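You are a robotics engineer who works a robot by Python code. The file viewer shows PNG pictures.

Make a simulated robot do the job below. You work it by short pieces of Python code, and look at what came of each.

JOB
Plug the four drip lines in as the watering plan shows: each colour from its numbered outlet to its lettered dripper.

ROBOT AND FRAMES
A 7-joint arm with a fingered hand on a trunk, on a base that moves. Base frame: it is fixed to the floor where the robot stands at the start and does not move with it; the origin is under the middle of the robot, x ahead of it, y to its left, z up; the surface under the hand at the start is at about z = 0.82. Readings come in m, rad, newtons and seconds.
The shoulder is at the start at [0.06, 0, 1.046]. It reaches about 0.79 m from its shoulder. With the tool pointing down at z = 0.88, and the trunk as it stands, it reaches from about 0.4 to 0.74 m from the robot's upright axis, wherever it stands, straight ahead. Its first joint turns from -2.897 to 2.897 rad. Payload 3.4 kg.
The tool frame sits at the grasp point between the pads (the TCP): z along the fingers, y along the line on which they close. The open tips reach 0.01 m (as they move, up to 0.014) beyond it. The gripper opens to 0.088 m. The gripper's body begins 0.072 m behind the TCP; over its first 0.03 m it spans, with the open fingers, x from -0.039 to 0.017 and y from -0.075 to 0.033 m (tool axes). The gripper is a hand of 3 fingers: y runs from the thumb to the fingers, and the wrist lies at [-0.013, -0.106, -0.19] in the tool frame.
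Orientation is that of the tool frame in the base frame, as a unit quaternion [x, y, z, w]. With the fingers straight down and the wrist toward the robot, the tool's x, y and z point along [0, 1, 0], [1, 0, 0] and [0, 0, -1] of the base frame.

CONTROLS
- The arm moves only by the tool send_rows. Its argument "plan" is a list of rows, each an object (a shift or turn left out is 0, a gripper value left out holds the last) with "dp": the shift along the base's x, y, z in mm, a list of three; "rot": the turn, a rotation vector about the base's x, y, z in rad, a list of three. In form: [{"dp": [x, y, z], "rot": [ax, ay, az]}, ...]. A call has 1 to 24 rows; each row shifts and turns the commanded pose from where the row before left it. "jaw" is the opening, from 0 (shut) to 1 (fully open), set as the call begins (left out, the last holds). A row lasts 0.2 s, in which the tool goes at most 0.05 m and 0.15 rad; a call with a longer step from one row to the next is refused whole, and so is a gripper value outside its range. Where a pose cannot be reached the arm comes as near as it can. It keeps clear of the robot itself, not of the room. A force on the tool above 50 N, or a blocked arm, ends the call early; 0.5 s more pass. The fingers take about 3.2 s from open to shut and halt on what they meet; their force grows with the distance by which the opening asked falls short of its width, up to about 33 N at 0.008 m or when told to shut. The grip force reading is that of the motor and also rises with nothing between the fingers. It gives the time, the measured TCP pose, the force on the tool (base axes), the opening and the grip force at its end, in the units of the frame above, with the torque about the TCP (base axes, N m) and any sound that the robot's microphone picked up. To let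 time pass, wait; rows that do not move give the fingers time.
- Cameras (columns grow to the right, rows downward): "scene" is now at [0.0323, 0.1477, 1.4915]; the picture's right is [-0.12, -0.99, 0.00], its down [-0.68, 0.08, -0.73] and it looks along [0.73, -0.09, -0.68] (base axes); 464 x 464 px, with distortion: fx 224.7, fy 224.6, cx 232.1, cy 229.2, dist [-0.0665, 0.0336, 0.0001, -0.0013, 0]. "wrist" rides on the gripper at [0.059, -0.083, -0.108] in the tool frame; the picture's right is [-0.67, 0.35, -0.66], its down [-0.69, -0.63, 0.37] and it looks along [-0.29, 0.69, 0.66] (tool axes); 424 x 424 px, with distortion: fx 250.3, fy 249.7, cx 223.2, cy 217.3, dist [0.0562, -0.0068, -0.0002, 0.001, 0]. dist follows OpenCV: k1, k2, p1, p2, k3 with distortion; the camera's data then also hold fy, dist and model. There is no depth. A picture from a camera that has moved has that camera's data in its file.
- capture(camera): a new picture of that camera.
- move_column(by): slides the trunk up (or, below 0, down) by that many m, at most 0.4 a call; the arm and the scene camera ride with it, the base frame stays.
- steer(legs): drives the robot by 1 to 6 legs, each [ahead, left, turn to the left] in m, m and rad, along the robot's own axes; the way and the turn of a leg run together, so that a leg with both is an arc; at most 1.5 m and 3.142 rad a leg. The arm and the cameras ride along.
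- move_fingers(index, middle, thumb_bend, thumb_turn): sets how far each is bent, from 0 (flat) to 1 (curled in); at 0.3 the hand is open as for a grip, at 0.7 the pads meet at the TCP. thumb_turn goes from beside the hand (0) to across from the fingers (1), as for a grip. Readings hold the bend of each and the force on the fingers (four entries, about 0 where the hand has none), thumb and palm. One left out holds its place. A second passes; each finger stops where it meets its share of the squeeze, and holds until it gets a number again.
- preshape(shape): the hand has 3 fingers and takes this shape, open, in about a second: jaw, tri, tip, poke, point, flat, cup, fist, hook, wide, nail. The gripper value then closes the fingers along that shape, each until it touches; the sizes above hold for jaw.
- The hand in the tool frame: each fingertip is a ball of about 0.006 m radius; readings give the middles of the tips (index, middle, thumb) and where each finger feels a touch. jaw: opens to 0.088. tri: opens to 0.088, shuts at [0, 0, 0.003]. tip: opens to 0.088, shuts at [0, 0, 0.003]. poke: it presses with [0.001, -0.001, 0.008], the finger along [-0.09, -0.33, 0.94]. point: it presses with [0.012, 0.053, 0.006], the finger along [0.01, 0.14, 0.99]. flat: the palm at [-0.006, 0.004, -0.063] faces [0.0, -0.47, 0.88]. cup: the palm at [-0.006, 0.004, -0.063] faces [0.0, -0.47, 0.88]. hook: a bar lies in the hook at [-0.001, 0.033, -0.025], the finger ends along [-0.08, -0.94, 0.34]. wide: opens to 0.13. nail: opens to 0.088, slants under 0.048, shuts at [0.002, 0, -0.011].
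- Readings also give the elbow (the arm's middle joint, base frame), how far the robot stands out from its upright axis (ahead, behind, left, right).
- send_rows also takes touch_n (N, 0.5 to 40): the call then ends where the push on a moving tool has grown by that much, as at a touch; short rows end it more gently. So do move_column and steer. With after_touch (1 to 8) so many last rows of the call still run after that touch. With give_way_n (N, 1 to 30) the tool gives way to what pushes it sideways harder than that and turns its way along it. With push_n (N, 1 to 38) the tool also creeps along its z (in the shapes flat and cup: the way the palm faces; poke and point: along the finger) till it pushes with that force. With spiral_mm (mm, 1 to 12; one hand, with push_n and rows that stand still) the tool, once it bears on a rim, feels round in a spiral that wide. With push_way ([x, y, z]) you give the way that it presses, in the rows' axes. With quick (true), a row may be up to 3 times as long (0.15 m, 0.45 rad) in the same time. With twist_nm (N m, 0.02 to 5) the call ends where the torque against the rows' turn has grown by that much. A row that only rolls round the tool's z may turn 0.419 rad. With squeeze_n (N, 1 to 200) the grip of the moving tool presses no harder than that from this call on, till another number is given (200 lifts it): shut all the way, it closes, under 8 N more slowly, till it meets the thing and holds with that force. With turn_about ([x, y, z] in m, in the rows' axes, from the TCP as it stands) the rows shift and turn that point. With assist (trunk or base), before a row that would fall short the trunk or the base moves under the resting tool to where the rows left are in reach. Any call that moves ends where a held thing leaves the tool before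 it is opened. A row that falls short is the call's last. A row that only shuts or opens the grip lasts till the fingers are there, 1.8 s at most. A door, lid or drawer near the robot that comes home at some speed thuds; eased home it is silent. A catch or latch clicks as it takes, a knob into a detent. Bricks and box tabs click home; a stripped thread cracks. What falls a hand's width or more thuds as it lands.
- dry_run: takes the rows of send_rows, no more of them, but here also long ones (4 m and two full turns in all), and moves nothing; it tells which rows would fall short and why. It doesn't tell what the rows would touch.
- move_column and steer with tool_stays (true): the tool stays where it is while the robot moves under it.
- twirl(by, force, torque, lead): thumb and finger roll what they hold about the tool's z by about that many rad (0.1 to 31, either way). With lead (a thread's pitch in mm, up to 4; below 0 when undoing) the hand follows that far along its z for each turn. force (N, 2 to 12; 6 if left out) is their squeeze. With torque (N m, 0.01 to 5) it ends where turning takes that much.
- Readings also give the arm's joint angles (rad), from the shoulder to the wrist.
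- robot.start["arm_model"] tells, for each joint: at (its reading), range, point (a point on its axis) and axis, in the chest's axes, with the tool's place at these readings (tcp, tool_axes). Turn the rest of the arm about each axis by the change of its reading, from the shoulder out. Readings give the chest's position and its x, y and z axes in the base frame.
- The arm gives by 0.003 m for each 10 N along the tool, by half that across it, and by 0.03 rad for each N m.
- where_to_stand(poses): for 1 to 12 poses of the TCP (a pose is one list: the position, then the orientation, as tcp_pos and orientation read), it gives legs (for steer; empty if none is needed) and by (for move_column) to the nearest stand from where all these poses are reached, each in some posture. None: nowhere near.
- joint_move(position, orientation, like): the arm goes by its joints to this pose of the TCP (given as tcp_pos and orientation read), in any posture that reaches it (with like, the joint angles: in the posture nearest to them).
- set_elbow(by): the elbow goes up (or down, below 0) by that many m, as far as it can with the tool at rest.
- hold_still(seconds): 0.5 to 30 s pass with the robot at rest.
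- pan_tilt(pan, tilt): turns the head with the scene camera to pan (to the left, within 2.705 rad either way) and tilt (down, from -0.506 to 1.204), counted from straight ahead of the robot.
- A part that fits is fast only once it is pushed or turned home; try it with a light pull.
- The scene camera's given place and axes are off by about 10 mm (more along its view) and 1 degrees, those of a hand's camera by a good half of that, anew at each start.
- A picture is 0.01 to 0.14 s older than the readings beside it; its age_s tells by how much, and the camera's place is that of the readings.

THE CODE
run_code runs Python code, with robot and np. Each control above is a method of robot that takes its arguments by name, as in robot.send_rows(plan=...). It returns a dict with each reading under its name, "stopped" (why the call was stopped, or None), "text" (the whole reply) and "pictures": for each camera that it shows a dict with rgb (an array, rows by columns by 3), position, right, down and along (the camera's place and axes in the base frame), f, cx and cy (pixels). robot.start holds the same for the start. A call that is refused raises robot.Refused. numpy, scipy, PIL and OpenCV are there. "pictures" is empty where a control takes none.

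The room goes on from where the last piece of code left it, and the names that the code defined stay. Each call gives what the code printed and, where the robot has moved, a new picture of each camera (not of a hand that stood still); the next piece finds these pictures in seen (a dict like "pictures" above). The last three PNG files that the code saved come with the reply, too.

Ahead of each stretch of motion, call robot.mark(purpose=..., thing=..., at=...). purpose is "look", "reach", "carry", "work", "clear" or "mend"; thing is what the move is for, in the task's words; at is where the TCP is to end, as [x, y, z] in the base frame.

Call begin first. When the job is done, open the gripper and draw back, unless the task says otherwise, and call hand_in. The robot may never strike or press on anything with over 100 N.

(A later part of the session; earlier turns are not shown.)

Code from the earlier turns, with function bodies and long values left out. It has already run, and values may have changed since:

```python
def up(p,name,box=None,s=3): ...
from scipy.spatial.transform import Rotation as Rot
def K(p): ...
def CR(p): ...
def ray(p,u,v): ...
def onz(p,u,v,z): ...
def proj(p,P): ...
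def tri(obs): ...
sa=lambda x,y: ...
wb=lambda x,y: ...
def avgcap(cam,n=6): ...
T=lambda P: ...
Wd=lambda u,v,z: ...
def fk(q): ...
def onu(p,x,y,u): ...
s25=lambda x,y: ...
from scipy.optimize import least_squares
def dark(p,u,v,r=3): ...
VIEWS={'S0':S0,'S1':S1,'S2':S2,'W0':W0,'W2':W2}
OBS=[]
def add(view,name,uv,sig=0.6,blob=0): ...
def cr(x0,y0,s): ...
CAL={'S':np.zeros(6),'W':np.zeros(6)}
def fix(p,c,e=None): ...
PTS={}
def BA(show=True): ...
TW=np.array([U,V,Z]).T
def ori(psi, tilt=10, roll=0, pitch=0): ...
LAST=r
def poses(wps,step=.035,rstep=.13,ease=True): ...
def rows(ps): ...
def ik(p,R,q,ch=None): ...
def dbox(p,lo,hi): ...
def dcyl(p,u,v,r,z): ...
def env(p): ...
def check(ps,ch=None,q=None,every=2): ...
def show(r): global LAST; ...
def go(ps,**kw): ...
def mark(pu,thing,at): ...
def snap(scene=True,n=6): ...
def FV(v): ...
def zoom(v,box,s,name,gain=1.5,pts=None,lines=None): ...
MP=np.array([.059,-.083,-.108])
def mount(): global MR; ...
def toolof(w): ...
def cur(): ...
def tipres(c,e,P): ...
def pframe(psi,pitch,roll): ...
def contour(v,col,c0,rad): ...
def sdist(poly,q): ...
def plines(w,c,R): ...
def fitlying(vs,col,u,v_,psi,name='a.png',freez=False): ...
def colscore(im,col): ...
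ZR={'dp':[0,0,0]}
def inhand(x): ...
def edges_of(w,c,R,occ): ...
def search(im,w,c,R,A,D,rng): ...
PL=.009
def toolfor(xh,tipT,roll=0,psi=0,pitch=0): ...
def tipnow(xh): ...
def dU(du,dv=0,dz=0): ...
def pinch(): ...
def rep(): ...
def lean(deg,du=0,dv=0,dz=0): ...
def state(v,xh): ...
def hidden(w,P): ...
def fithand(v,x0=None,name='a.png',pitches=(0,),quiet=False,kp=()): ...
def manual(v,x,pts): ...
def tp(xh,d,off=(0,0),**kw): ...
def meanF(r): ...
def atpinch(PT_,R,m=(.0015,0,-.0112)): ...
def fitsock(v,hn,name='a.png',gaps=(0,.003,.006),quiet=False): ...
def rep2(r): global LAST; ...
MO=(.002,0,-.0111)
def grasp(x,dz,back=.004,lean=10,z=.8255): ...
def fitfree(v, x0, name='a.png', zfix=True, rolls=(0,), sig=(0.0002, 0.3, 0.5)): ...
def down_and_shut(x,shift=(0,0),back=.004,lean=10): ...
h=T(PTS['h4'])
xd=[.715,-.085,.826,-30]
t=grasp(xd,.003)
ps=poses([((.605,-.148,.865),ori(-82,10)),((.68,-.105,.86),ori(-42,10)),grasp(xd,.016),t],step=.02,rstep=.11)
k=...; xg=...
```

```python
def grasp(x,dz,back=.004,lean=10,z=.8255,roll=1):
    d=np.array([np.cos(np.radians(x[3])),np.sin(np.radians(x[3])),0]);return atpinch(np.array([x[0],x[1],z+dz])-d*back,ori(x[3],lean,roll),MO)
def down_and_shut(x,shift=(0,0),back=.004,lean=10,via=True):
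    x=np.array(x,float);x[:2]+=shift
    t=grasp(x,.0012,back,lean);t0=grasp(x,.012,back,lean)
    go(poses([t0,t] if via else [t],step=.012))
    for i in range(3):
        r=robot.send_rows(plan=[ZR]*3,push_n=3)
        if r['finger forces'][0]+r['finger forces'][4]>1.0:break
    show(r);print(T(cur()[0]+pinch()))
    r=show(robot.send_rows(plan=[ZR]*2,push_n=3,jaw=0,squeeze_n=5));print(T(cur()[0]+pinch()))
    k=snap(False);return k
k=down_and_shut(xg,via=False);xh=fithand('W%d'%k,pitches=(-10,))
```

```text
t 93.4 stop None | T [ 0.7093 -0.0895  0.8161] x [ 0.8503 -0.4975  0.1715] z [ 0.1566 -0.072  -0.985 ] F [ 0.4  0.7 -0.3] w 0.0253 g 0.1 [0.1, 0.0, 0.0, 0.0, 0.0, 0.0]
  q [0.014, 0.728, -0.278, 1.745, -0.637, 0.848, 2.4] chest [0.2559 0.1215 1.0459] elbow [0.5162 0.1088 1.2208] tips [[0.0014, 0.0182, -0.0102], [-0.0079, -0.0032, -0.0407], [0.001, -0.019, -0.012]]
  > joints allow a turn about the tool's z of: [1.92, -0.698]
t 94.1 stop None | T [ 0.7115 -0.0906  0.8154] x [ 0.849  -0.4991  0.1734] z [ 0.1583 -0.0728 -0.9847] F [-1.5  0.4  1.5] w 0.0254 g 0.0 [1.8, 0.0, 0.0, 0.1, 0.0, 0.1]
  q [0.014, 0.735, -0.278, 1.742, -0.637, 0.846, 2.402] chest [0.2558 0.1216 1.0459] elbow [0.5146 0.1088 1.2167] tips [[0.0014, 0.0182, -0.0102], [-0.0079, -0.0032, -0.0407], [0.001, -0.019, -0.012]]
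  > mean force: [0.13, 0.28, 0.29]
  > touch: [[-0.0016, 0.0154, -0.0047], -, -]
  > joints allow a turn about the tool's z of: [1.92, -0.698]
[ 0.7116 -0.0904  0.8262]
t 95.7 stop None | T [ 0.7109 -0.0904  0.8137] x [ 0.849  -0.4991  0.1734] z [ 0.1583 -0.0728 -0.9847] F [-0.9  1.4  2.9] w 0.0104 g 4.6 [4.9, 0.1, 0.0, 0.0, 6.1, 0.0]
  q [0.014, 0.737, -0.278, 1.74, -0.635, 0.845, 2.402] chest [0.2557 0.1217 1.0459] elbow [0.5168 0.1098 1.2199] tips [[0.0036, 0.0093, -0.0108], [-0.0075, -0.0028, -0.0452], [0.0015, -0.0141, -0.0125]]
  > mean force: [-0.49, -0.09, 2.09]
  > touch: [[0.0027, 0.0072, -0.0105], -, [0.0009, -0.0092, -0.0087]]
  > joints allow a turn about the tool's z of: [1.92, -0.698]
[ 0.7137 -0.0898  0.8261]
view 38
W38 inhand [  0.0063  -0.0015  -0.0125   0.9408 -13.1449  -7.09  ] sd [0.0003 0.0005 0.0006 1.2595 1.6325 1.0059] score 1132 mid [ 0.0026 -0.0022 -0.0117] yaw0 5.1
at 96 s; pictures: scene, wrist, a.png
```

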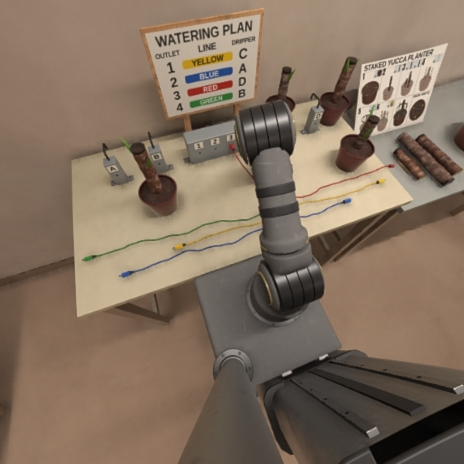

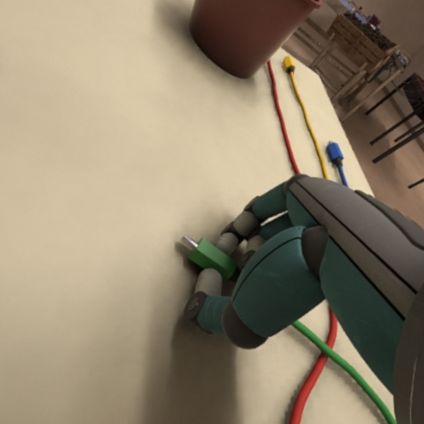

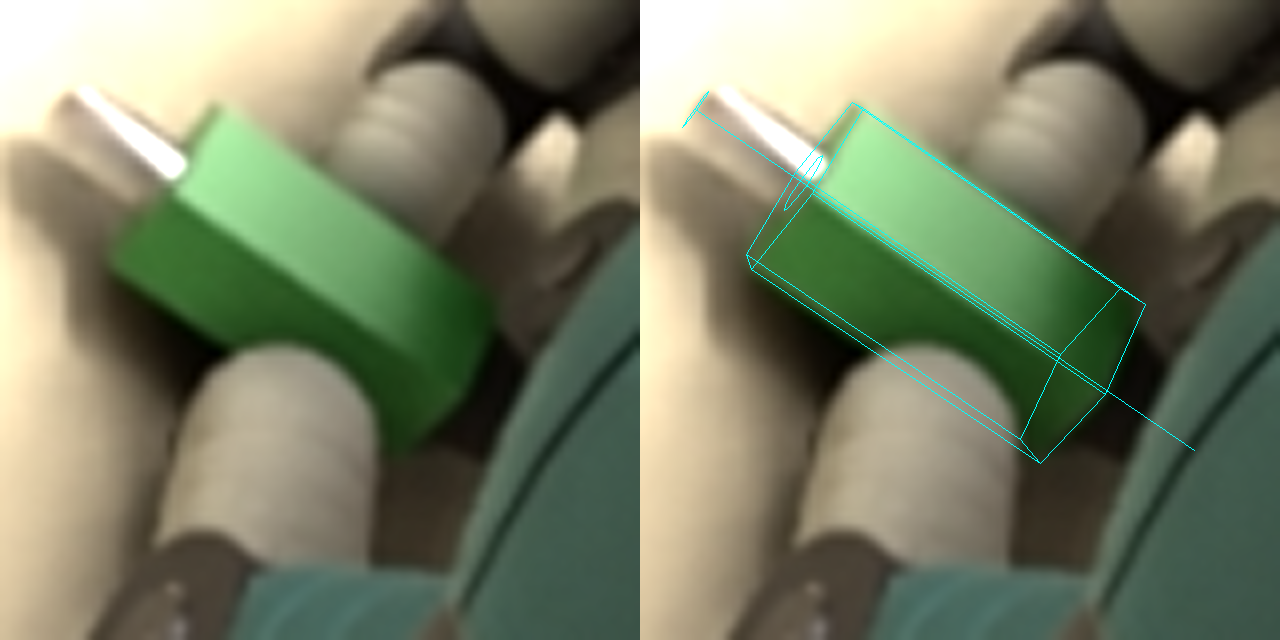

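```python
mark('carry','green drip line, plug to outlet 4',tuple(h+[-.03,0,-.011]))
r=show(robot.send_rows(plan=[ZR,ZR]+[{'dp':[0,0,8]}]*2,jaw=0,squeeze_n=14))
k=snap(False);xh=fithand('W%d'%k,pitches=(-10,),name='b.png')
t_=np.array(LAST['fingertips'])
if not r['stopped'] and t_[0,1]-t_[2,1]>.0185:
    ps=poses([((.728,-.078,.853),ori(-22,10)),toolfor(xh,h+[-.055,0,.001])],step=.02,rstep=.1);check(ps,every=4)
    go(ps);k=snap();xh=fithand('W%d'%k,pitches=(-10,));state('W%d'%k,xh)
    w=FV('W%d'%k);zoom('W%d'%k,(0,60,300,360),4,'c.png',1.4,pts=proj(w,[PTS[n] for n in ['h3','h4']]))
```

```text
t 97.0 stop None | T [ 0.711  -0.0897  0.8285] x [ 0.8503 -0.4975  0.1715] z [ 0.1566 -0.072  -0.985 ] F [ 0.3 -0.2  0.3] w 0.0084 g 6.7 [5.3, 0.0, 0.0, 0.0, 5.6, 0.1]
  q [0.012, 0.7, -0.279, 1.744, -0.628, 0.871, 2.377] chest [0.2559 0.1215 1.0459] elbow [0.5092 0.11   1.2233] tips [[0.0027, 0.0084, -0.01], [-0.0074, -0.0019, -0.049], [0.0014, -0.0132, -0.0121]]
  > touch: [[0.003, 0.0043, -0.011], -, [0.0021, -0.0087, -0.0114]]
  > joints allow a turn about the tool's z of: [1.92, -0.873]
view 39
W39 inhand [  0.0059  -0.0007  -0.0113   0.9925 -11.2453  -9.1091] sd [0.0002 0.0004 0.0005 0.6042 0.7772 0.6234] score 1258 mid [ 0.0021 -0.0022 -0.0111] yaw0 3.4
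0 [ 0.716 -0.089  0.837] [ 0.01  0.68 -0.28  1.75 -0.64  0.87  2.36] err 0.000 clr 0.069 ('cam', 'man')
4 [ 0.761 -0.048  0.857] [-0.06  0.63 -0.24  1.75 -0.76  0.79  2.24] err 0.000 clr 0.060 ('cam', 'man')
7 [ 0.793 -0.019  0.857] [-0.09  0.65 -0.21  1.7  -0.8   0.75  2.18] err 0.000 clr 0.049 ('cam', 'man')
t 99.2 stop None | T [ 0.7902 -0.017   0.8573] x [ 0.9807 -0.0106  0.1951] z [ 0.1951 -0.0054 -0.9808] F [-0.3 -0.4  0.2] w 0.0084 g 6.1 [5.3, 0.0, 0.0, 0.0, 5.6, 0.0]
  q [-0.108, 0.653, -0.225, 1.71, -0.796, 0.744, 2.182] chest [0.256  0.1217 1.0459] elbow [0.5009 0.1339 1.232 ] tips [[0.0027, 0.0084, -0.01], [-0.0074, -0.0019, -0.049], [0.0014, -0.0132, -0.0121]]
  > touch: [[0.0035, 0.0061, -0.0103], -, [0.0018, -0.0086, -0.0107]]
  > joints allow a turn about the tool's z of: [1.745, -0.698]
view 40
W40 inhand [ 0.0059 -0.0006 -0.0114  0.7835 -9.7878 -8.8293] sd [0.0002 0.0003 0.0004 0.5703 0.7242 0.826 ] score 1175 mid [ 0.0021 -0.0022 -0.0111] yaw0 3.4
  tip-hole [-0.0554  0.0014  0.0003] centre-hole [-0.0764  0.0014 -0.0003] yaw,pitch [0.2 1.6]
at 99 s; pictures: scene, wrist, b.png, a.png, c.png
```

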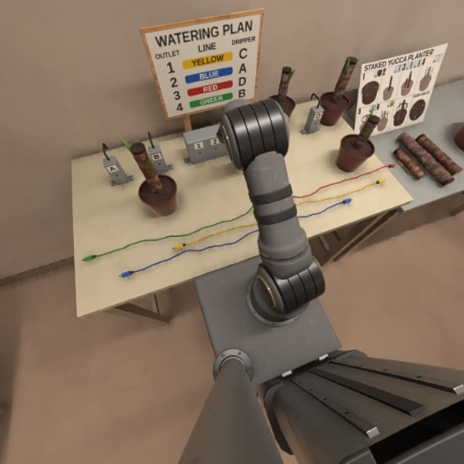

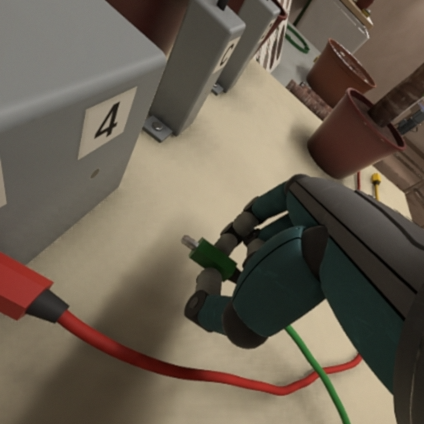

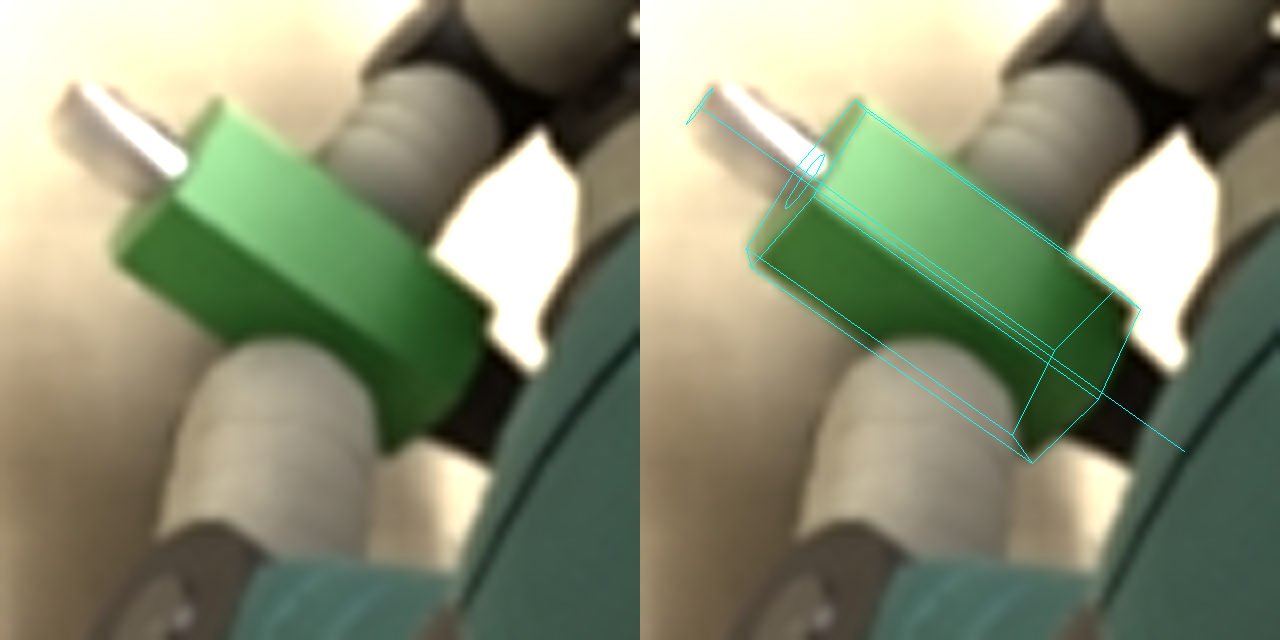

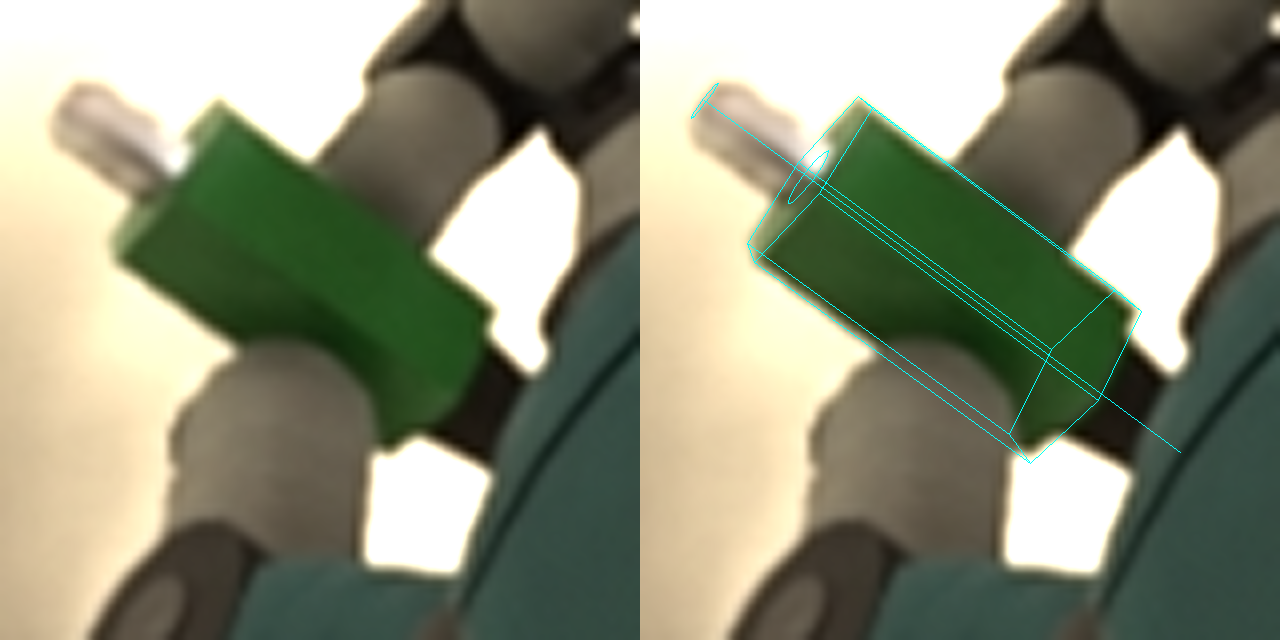

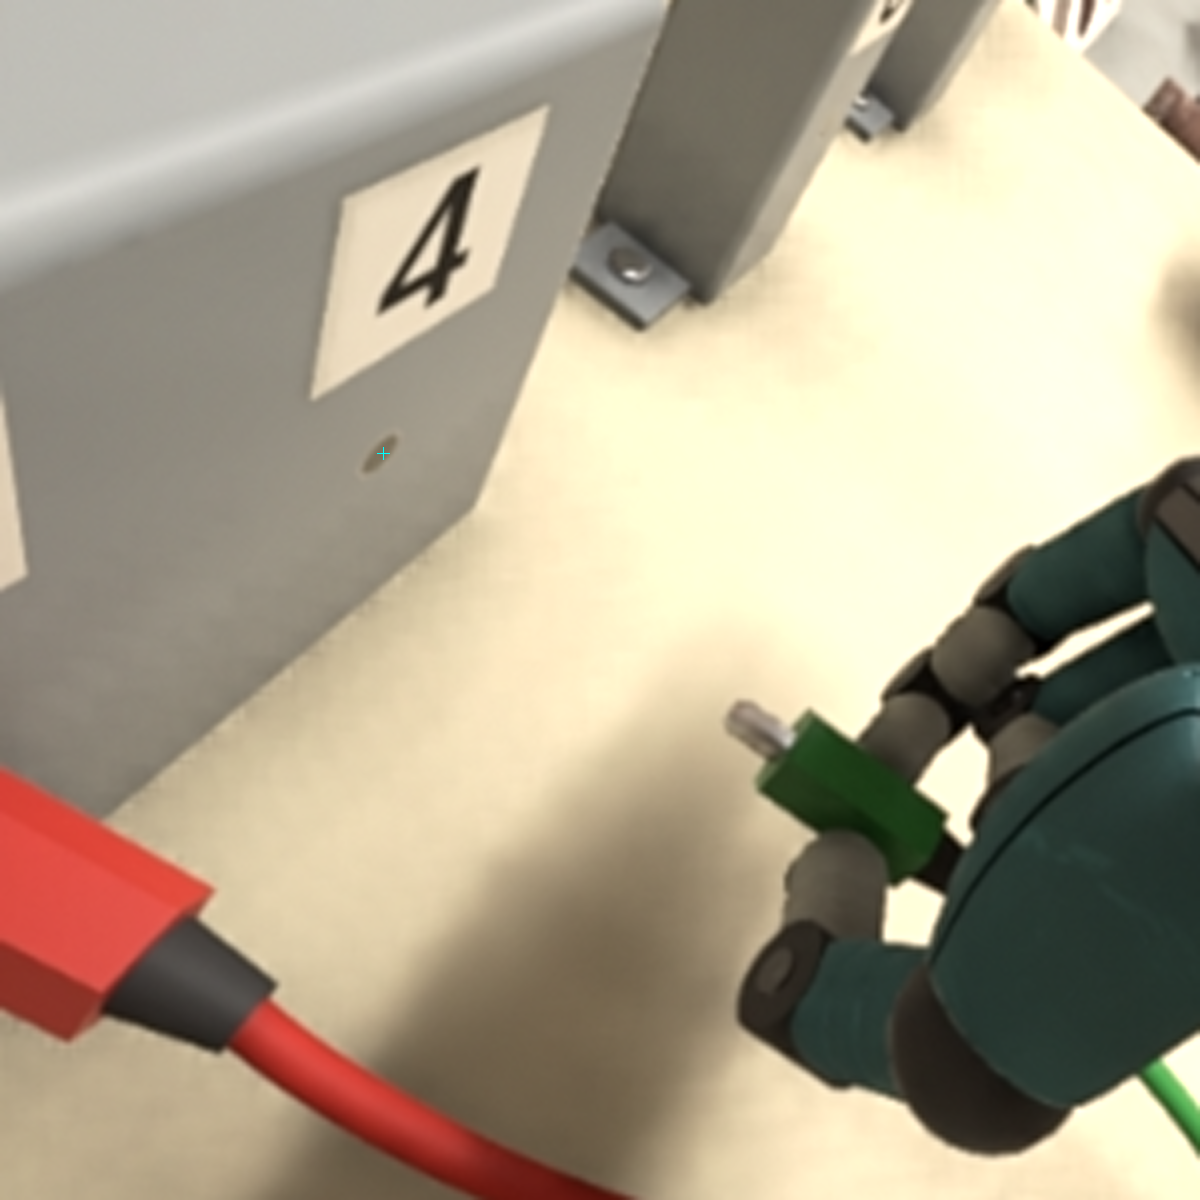

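```python
add('W40','h4',(94.5,173),blob=7)
def localhole(v,hn,uv=None):
    uv=uv if uv is not None else [o[2] for o in OBS if o[0]==v and o[1]==hn][0]
    return T(onu(fix(VIEWS[v],CAL['W']),*uv,T(PTS[hn])[0]))-T(PTS[hn])
print(localhole('W40','h4'))
go(poses([toolfor(xh,h+[-.03,0,0])],step=.01),jaw=0,squeeze_n=15);k=snap(False);xh=fithand('W%d'%k,pitches=(-10,));state('W%d'%k,xh)
w=FV('W%d'%k);zoom('W%d'%k,(60,120,300,360),4,'c.png',1.4,pts=proj(w,[PTS[n] for n in ['h3','h4']]))
```

```text
[0.     0.0008 0.0004]
t 100.6 stop None | T [ 0.8155 -0.0197  0.8589] x [ 0.9861 -0.0133  0.1658] z [ 0.1658  0.0005 -0.9862] F [-0.8  0.4  0.3] w 0.0084 g 6.7 [5.1, 0.0, 0.0, 0.0, 5.5, 0.1]
  q [-0.059, 0.738, -0.183, 1.541, -0.728, 0.822, 2.072] chest [0.2561 0.1217 1.0459] elbow [0.515  0.1262 1.2147] tips [[0.0027, 0.0084, -0.01], [-0.0074, -0.0019, -0.049], [0.0014, -0.0132, -0.0121]]
  > touch: [[0.0025, 0.0052, -0.0108], -, [0.002, -0.0088, -0.0101]]
  > joints allow a turn about the tool's z of: [1.222, -0.698]
view 41
W41 inhand [ 0.0059 -0.0006 -0.0114  0.7456 -9.468  -8.8356] sd [0.0002 0.0003 0.0004 0.5945 0.7378 0.8119] score 1165 mid [ 0.0021 -0.0022 -0.0111] yaw0 3.4
  tip-hole [-0.0284 -0.0025  0.0012] centre-hole [-0.0494 -0.0024  0.0011] yaw,pitch [-0.1  0.2]
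at 101 s; pictures: scene, wrist, a.png, c.png
```

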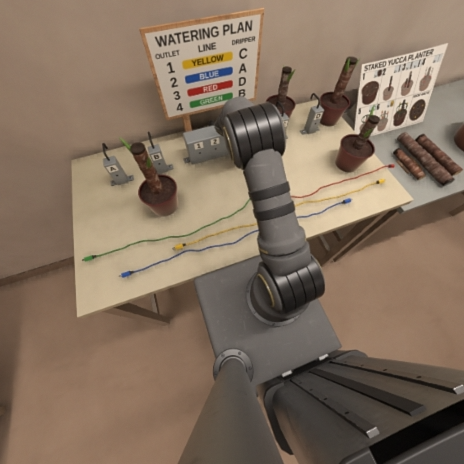

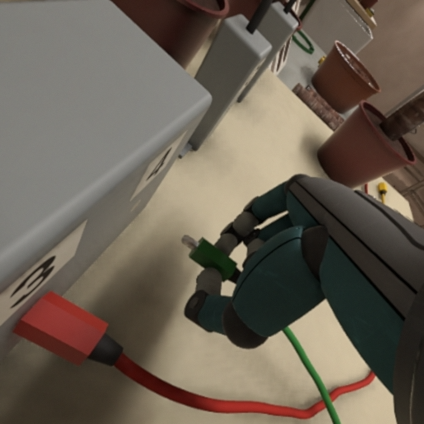

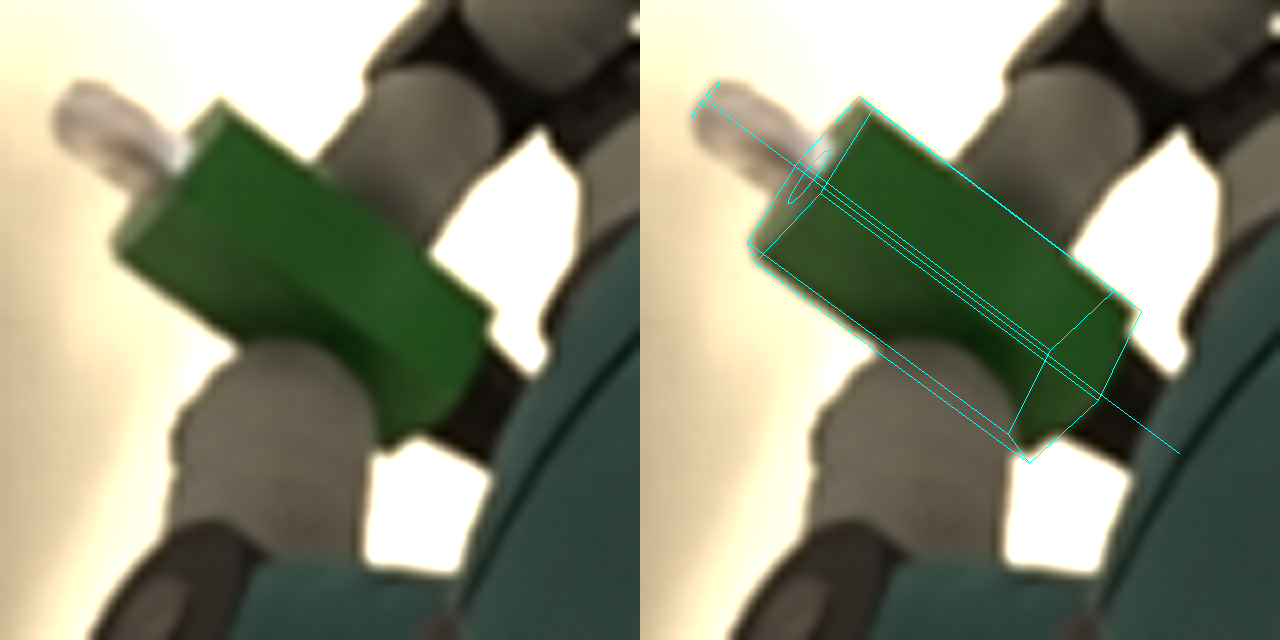

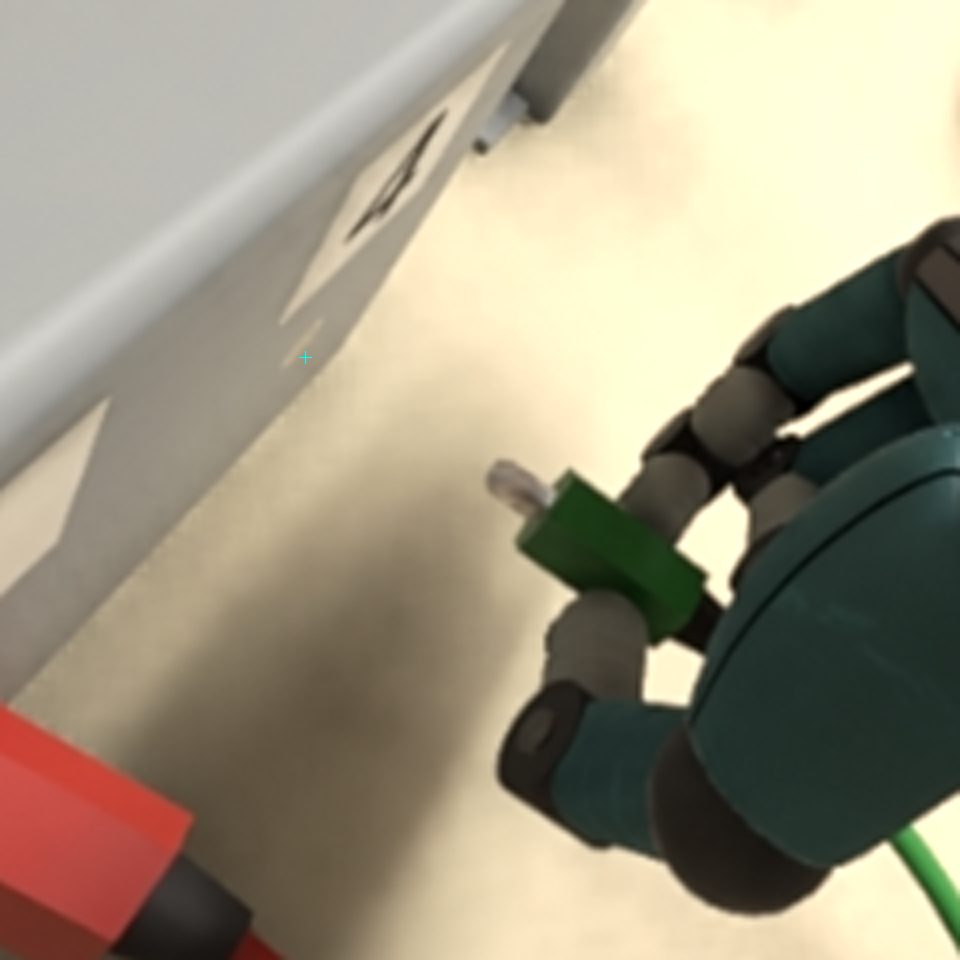

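```python
w=fix(VIEWS['W40'],CAL['W']);z8=cr(0,60,4)
for a in[(343,199),(549,104),(494,288),(310,403)]:print(T(onu(w,*z8(*a),h[0]))-h-localhole('W40','h4'))
w=FV('W13')
for a in[(225,243),(395,161),(322,306),(150,411)]:print(T(onu(w,*wb(*a),h[0]))-T(PTS['h3']))
w=FV('W4')
for a in[(995,381),(1050,432),(993,478),(939,430)]:print(T(onu(w,*wb(*a),h[0]))-T(PTS['A']))
D_=np.array([T(np.array(VIEWS[v]['r']['tcp_pos'])-toolof(VIEWS[v])[0]) for v in VIEWS if v[0]=='W']);print(D_.mean(0),D_.std(0))
mount()
print(np.array([Rot.from_matrix(Rot.from_quat(VIEWS[v]['r']['orientation']).as_matrix()@toolof(VIEWS[v])[1].T).as_rotvec() for v in VIEWS if v[0]=='W']).std(0))
```

```text
[-0.      0.0148  0.0468]
[ 0.     -0.0152  0.047 ]
[ 0.     -0.0157  0.0205]
[0.     0.0147 0.0205]
[-0.0001  0.0145  0.0478]
[-0.0001 -0.0151  0.0476]
[-0.0001 -0.0177  0.0204]
[-0.0001  0.0156  0.0215]
[0.     0.0145 0.0473]
[ 0.     -0.015   0.0475]
[ 0.     -0.0158  0.0213]
[0.     0.0146 0.0209]
[-0.0016  0.0011  0.0007] [0.0009 0.001  0.0007]
[0.0015 0.001  0.0014]
at 101 s; pictures: none, as the robot has not moved
```

```python
BIAS=Wd(-.0016,.0011,.0007)
def fused(r,w):
    p,R=toolof(w);R2=Rot.from_quat(r['orientation']).as_matrix()
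    return (p+np.array(r['tcp_pos'])-BIAS)/2,Rot.from_matrix([R,R2]).mean().as_matrix()
EST=[None,None]
def cur():
    if EST[0] is LAST: return EST[1]
    return fused(LAST,robot.capture(camera='wrist')['pictures']['wrist'])
def camat(v,p,R):
    q=dict(VIEWS[v]);q['position']=p+R@MP;q['right'],q['down'],q['along']=(R@MR).T;return fix(q,CAL['W'])
LG=np.array([.0150,-.0152,.0208,.0472,.0029])
def lsamples(g,hole=True):
    c=np.array([[0,g[0],g[3]],[0,g[1],g[3]],[0,g[1],g[2]],[0,g[0],g[2]]]);A=[];D=[]
    for i in range(4):
        a,b=c[i],c[(i+1)%4]
        for t in np.linspace(.12,.88,10):A.append(a+(b-a)*t);D.append((b-a)/np.linalg.norm(b-a))
    if hole:
        for a in np.arange(16)*np.pi/8:A.append([0,g[4]*np.cos(a),g[4]*np.sin(a)]);D.append([0,-np.sin(a),np.cos(a)])
    return np.array(A),np.array(D)
def localize(v,hn,name='c.png',hole=True,setest=True,ret=False):
    p0,R0=fused(VIEWS[v]['r'],VIEWS[v]);im=VIEWS[v]['rgbf'];A,D=lsamples(LG,hole);x=np.zeros(6)
    cam=lambda x:camat(v,p0+x[:3],Rot.from_rotvec(x[3:]).as_matrix()@R0)
    for rng in(4,3,2,1.5):
        e,n,wt,gm=search(im,cam(x),PTS[hn],TW,A,D,rng);wt=wt*(e.min(1)>3)*(e.max(1)<420)
        s=least_squares(lambda x:np.r_[((proj(cam(x),PTS[hn]+A@TW.T)-e)*n).sum(1)*wt/.5,np.repeat(x/([.0006]*3+[.0012]*3),4)/2],x,x_scale=.001,loss='cauchy',f_scale=1.5);x=s.x
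    p,R=p0+x[:3],Rot.from_rotvec(x[3:]).as_matrix()@R0
    if name:
        q=proj(cam(x),PTS[hn]+A@TW.T);c=np.clip(q.mean(0).astype(int),70,354);zoom(v,(c[0]-70,c[1]-70,c[0]+70,c[1]+70),6,name,1.4,pts=q)
    print(v,hn,'corr mm',(T(x[:3])*1000).round(1),'rot',x[3:],'rms px %.2f'%(np.sqrt(np.mean(s.fun[:len(A)]**2))*.5),'sd',(np.sqrt(np.diag(np.linalg.inv(s.jac.T@s.jac)))[:3]*1000).round(2))
    if setest and VIEWS[v]['r'] is LAST:EST[:]=[LAST,(p,R)]
    if ret:return (cam,x,e,n,wt)
    return p,R
vs=[('W13','h3'),('W40','h4'),('W41','h4'),('W4','A'),('W5','A'),('W6','A'),('W9','A'),('W10','A'),('W12','A')]
for it in range(2):
    L=[localize(v,n,None,ret=True) for v,n in vs]
    def res(y):
        A,D=lsamples(y[:5]);o=[]
        for i,((v,hn),(cam,x,e,n,wt)) in enumerate(zip(vs,L)):
            x=y[5+6*i:11+6*i];o+=[((proj(cam(x),PTS[hn]+A@TW.T)-e)*n).sum(1)*wt/.5,x/([.0006]*3+[.0012]*3)]
        return np.concatenate(o)
    LG=least_squares(res,np.r_[LG,np.ravel([l[1] for l in L])],x_scale=.001,loss='soft_l1').x[:5];print(LG)
for v in['W40','W41']:
    p,R=localize(v,'h4');ch,Rh=inhand(xh);print(T(p)-h,T(p+R@(ch+Rh[:,0]*.021))-h)
```

```text
W13 h3 corr mm [ 0.4  0.4 -0.7] rot [-0.0003  0.0005  0.0004] rms px 0.14 sd [0.12 0.24 0.26]
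W40 h4 corr mm [-0.1 -0.1 -0.1] rot [-0.0002  0.0003  0.0001] rms px 0.11 sd [0.15 0.22 0.24]
W41 h4 corr mm [-0.7  0.6 -0.9] rot [-0.0001  0.      0.0001] rms px 0.37 sd [0.15 0.46 0.5 ]
W4 A corr mm [-0.  -0.1  0. ] rot [-0.     -0.     -0.0001] rms px 0.07 sd [0.54 0.28 0.3 ]
W5 A corr mm [ 0.1  0.5 -0.4] rot [-0.      0.0003  0.0004] rms px 0.07 sd [0.53 0.3  0.27]
W6 A corr mm [-0.1 -0.3  0.2] rot [ 0.     -0.0001 -0.0003] rms px 0.07 sd [0.53 0.3  0.27]
W9 A corr mm [-0.  -0.5  0.7] rot [ 0.0001 -0.0006 -0.0004] rms px 0.09 sd [0.54 0.31 0.29]
W10 A corr mm [0.1 0.2 0.5] rot [-0.0001 -0.0004  0.0002] rms px 0.09 sd [0.53 0.3  0.27]
W12 A corr mm [0.1 0.3 0.1] rot [-0.     -0.0001  0.0003] rms px 0.07 sd [0.54 0.3  0.27]
[ 0.015  -0.0152  0.0209  0.0472  0.0029]
W13 h3 corr mm [ 0.4  0.5 -0.6] rot [-0.0003  0.0004  0.0002] rms px 0.12 sd [0.12 0.24 0.26]
W40 h4 corr mm [-0.  -0.1 -0.1] rot [-0.0002  0.0002 -0.    ] rms px 0.10 sd [0.15 0.22 0.24]
W41 h4 corr mm [-0.6  0.6 -0.8] rot [-0.0001 -0.      0.    ] rms px 0.36 sd [0.15 0.45 0.5 ]
W4 A corr mm [-0.  -0.1  0.1] rot [-0.     -0.     -0.0001] rms px 0.07 sd [0.54 0.28 0.3 ]
W5 A corr mm [ 0.1  0.5 -0.3] rot [-0.      0.0003  0.0004] rms px 0.06 sd [0.53 0.3  0.27]
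W6 A corr mm [-0.1 -0.3  0.2] rot [ 0.     -0.0002 -0.0003] rms px 0.05 sd [0.53 0.3  0.27]
W9 A corr mm [-0.  -0.4  0.8] rot [ 0.     -0.0006 -0.0004] rms px 0.06 sd [0.54 0.31 0.29]
W10 A corr mm [0.1 0.2 0.5] rot [-0.0001 -0.0005  0.0002] rms px 0.07 sd [0.53 0.3  0.27]
W12 A corr mm [0.1 0.3 0.1] rot [ 0.     -0.0001  0.0003] rms px 0.07 sd [0.54 0.3  0.27]
[ 0.015  -0.0152  0.021   0.0472  0.0029]
W40 h4 corr mm [-0.1 -0.1 -0.1] rot [-0.0002  0.0003 -0.    ] rms px 0.09 sd [0.15 0.22 0.24]
[-0.0803  0.0004 -0.0124] [-0.0557  0.0011  0.0007]
W41 h4 corr mm [-0.6  0.6 -0.9] rot [-0.0001 -0.0001  0.    ] rms px 0.36 sd [0.15 0.45 0.5 ]
[-0.0549 -0.0021 -0.0116] [-0.03   -0.0016  0.0007]
at 101 s; pictures: c.png
```

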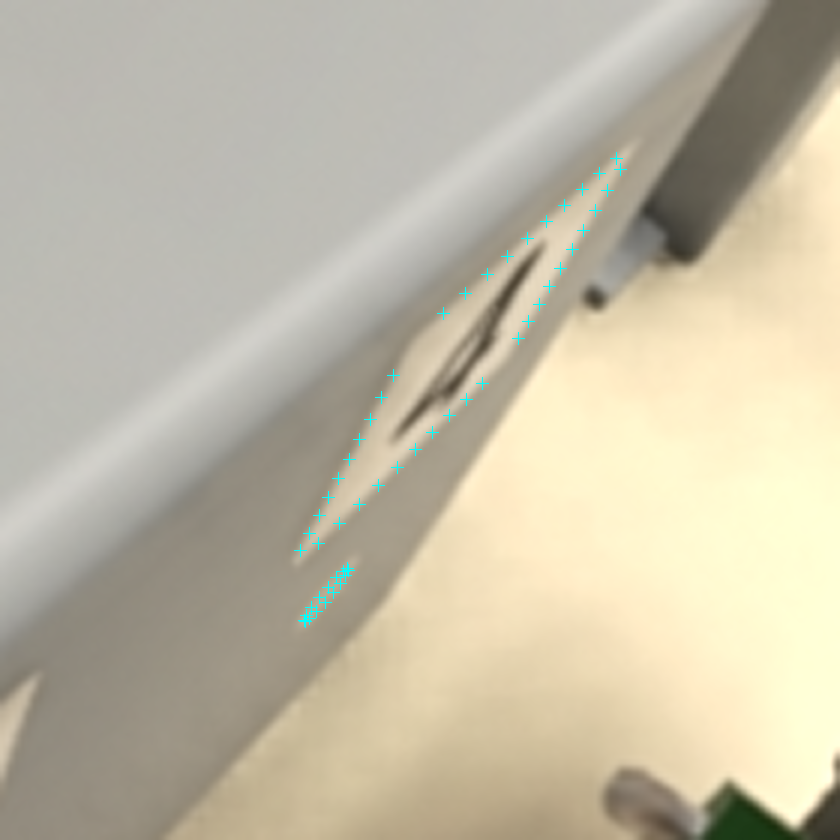

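```python
def rep2(r):
    global LAST
    LAST=r;p,R=cur();F=meanF(r);rr=h+[.003,0,0]-T(p);M=T(np.array(r['wrist_torque']))-np.cross(rr,F)
    ex=[l for l in r['text'].split('\n') if l.split(':')[0] not in robot.start and not l.startswith(('mean force','joints allow'))]
    d=tipnow(xh)[0]-h
    print('t',r['time_s'],'tip',(d*1000).round(1),'pinch',((T(p+pinch())-h)*1000).round(1),'F',F.round(1),'M',M.round(3),'ff',r['finger forces'],'tips',r['fingertips'][0],r['fingertips'][2],ex);return d,F,M
mark('work','green drip line, plug into outlet 4',toolfor(xh,h+[PL,0,0])[0])
d,F,M=rep2(robot.send_rows(plan=rows([tp(xh,d/1000,(-.0003,0)) for d in (-24,-15,-7,-3,-2)])))
```

```text
t 102.3 tip [-2.4  0.4  0.3] pinch [-27.1   2.2  -0.8] F [ 0.2 -0.3 -0.7] M [-0.011 -0.002 -0.01 ] ff [5.1, 0.0, 0.0, 0.0, 5.5, 0.0] tips [0.0027, 0.0084, -0.01] [0.0014, -0.0132, -0.0121] ['touch: [[0.0034, 0.0051, -0.0109], -, [0.0019, -0.0085, -0.0109]]']
at 102 s; pictures: scene, wrist
```

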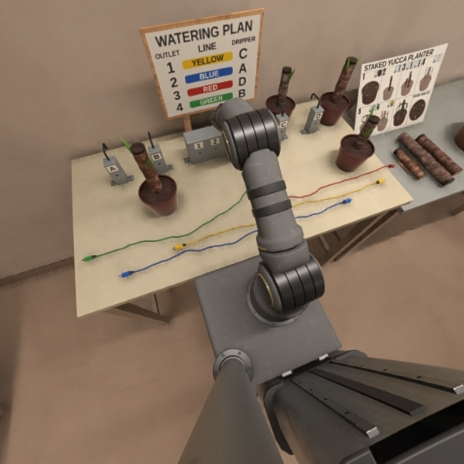

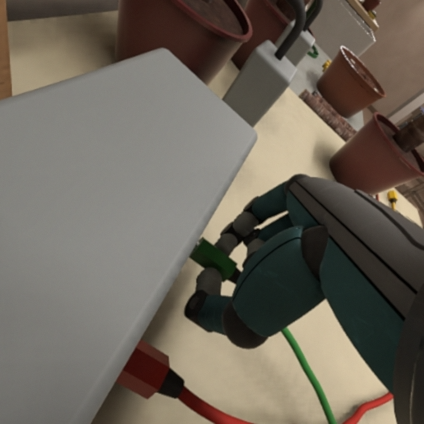

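```python
d,F,M=rep2(robot.send_rows(plan=[dU(1.4)]*3+[ZR]*2))
if F[0]>-3.5:
    d,F,M=rep2(robot.send_rows(plan=[dU(1.5)]*4+[ZR]*2))
k=snap(False);zoom('W%d'%k,(165,215,265,315),8,'b.png',1.7);
```

```text
t 103.9 tip [2.3 0.7 0.9] pinch [-22.1   1.8   0.2] F [-2.1 -0.1 -0.4] M [-0.034 -0.002  0.013] ff [11.3, 0.0, 0.1, 0.1, 11.7, 0.0] tips [0.0028, 0.0087, -0.0114] [0.0022, -0.0121, -0.0113] ['touch: [[0.0036, 0.0055, -0.0119], -, [0.0021, -0.0089, -0.0109]]']
t 105.7 tip [ 4.6 -2.2  0.9] pinch [-17.7  -0.7   0.6] F [-8.6 -0.4 -1. ] M [ 0.02  -0.069 -0.062] ff [12.8, 0.0, 0.1, 0.0, 12.1, 0.0] tips [0.0075, 0.0076, -0.0108] [0.0016, -0.0116, -0.0121] ['touch: [[0.0061, 0.0053, -0.0108], -, [0.0011, -0.0076, -0.0113]]']
view 42
at 106 s; pictures: scene, wrist, b.png
```

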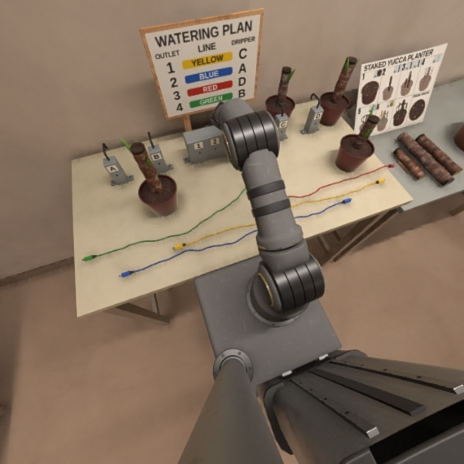

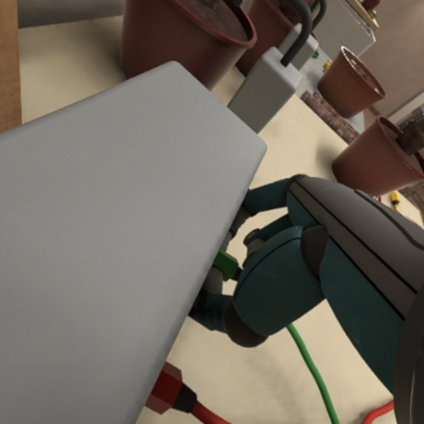

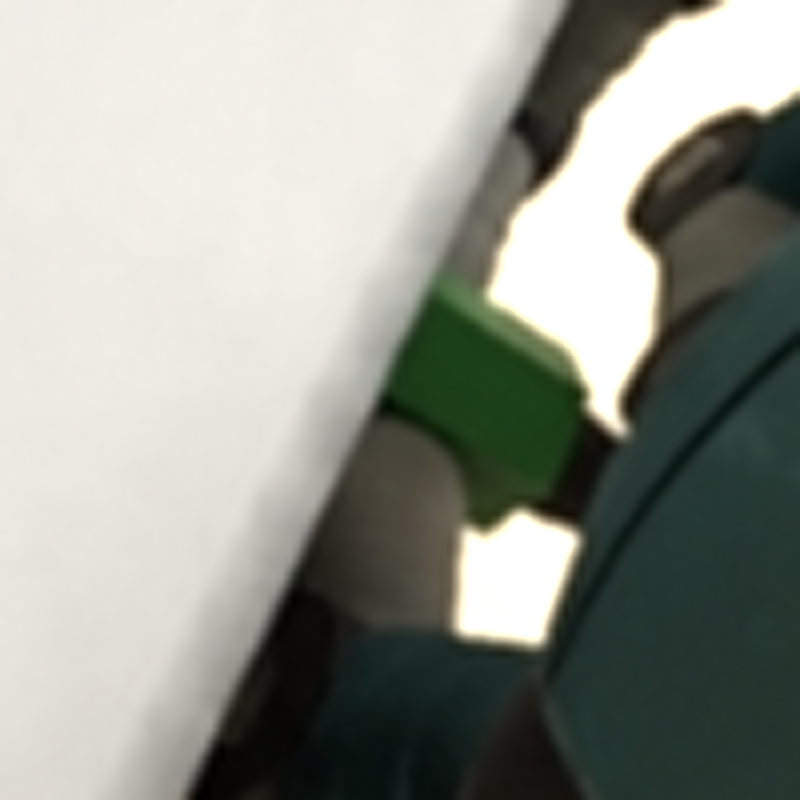

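```python
d,F,M=rep2(robot.send_rows(plan=[dU(.6,1.1,-.7)]*2+[ZR]*2))
k=snap(False);zoom('W%d'%k,(165,215,265,315),8,'b.png',1.7);
```

```text
t 106.8 tip [ 6.2 -0.2 -1.2] pinch [-16.5   0.7  -1.5] F [-11.1  -3.1  -1.5] M [-0.01  -0.038 -0.029] ff [15.2, 0.0, 0.1, 0.1, 12.7, 0.0] tips [0.0058, 0.0086, -0.0107] [0.0026, -0.0113, -0.0123] ['touch: [[0.006, 0.0048, -0.0122], -, [0.0035, -0.0084, -0.0111]]']
view 43
at 107 s; pictures: scene, wrist, b.png
```

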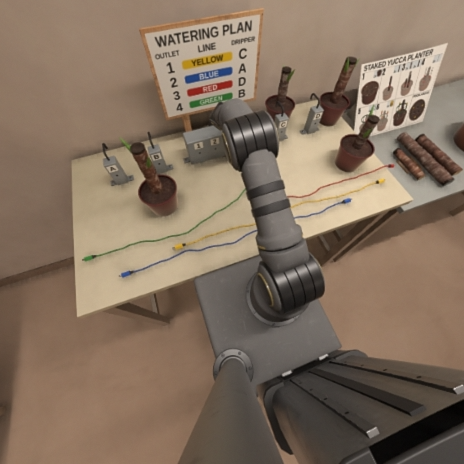

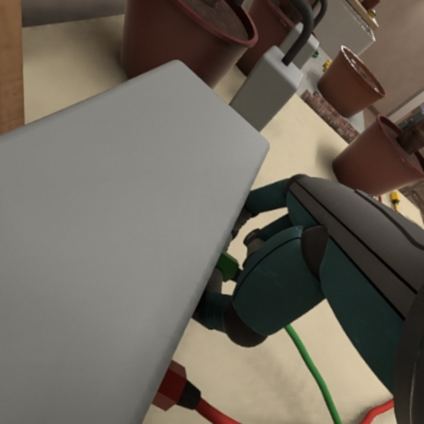

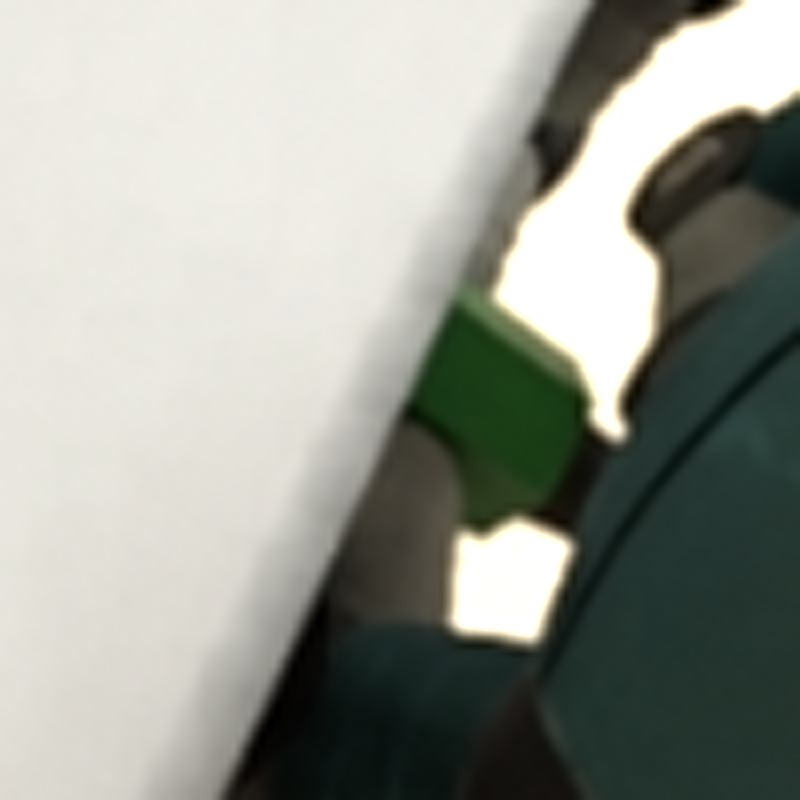

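```python
d,F,M=rep2(robot.send_rows(plan=[dU(1.2,.35,-.3)]*3+[ZR]*2))
k=snap(False);zoom('W%d'%k,(165,215,265,315),8,'b.png',1.7);
```

```text
t 107.9 tip [ 9.5  0.9 -1.3] pinch [-12.6   2.2  -1.5] F [-11.5  -3.1  -0.5] M [-0.007  0.032  0.013] ff [16.2, 0.0, 0.1, 0.0, 12.9, 0.1] tips [0.0058, 0.0086, -0.0107] [0.0037, -0.0122, -0.0122] ['touch: [[0.0061, 0.0056, -0.0123], -, [0.0043, -0.0077, -0.0116]]', 'heard: snap']
view 44
at 108 s; pictures: scene, wrist, b.png
```

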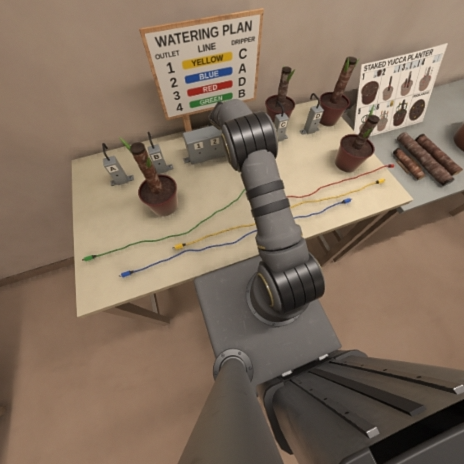

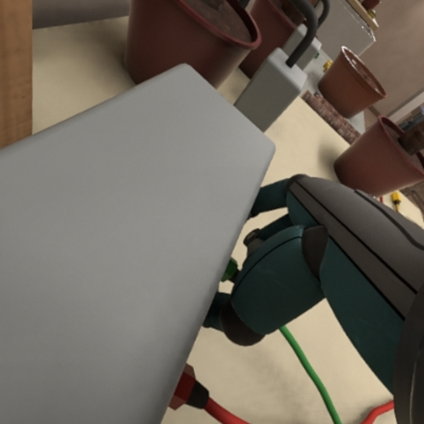

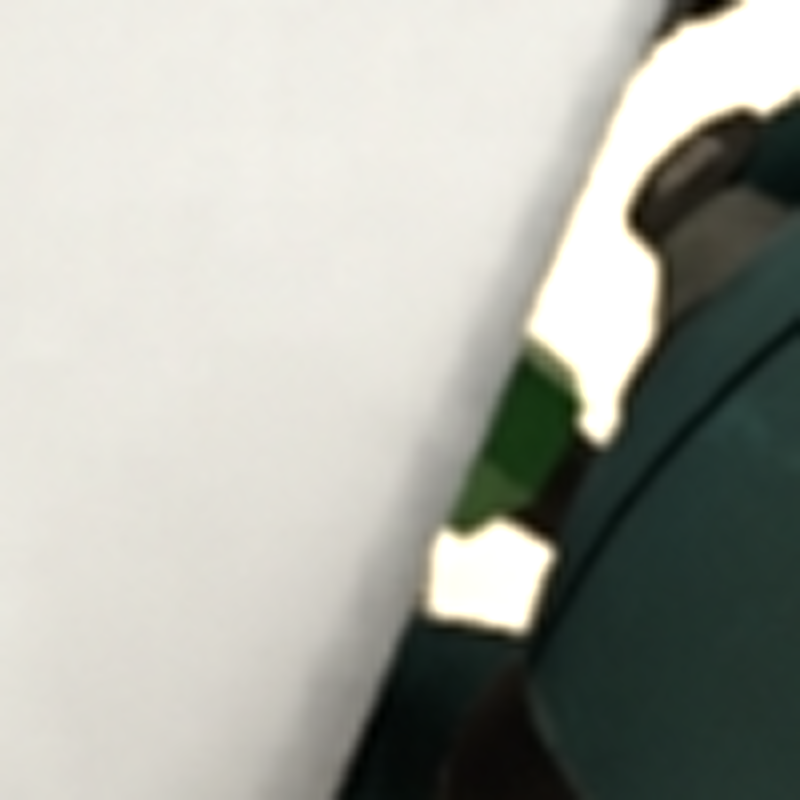

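```python
d,F,M=rep2(robot.send_rows(plan=[dU(-2.4,-.5,.3)]*3+[ZR]*3))
if F[0]<1.2: d,F,M=rep2(robot.send_rows(plan=[dU(-min(2.5,(2.5-F[0])/1.6))]+[ZR]*3))
```

```text
t 109.8 tip [ 7.8  1.5 -0.7] pinch [-15.8   3.3  -1. ] F [ 1.2 -0.1 -0.2] M [0.004 0.031 0.052] ff [9.1, 0.1, 0.0, 0.0, 9.8, 0.0] tips [0.0027, 0.0074, -0.0109] [0.0037, -0.0122, -0.0122] ['touch: [[0.0028, 0.0051, -0.0104], -, [0.0032, -0.0078, -0.0111]]']
t 110.8 tip [ 6.6  0.4 -0.3] pinch [-14.8   1.8  -0.8] F [ 2.9 -1.4 -0.6] M [-0.006 -0.04  -0.04 ] ff [13.2, 0.0, 0.1, 0.0, 11.5, 0.0] tips [0.0071, 0.0083, -0.0099] [0.0037, -0.0122, -0.0122] ['touch: [[0.0063, 0.0046, -0.0113], -, [0.0045, -0.0078, -0.0112]]']
at 111 s; pictures: scene, wrist
```

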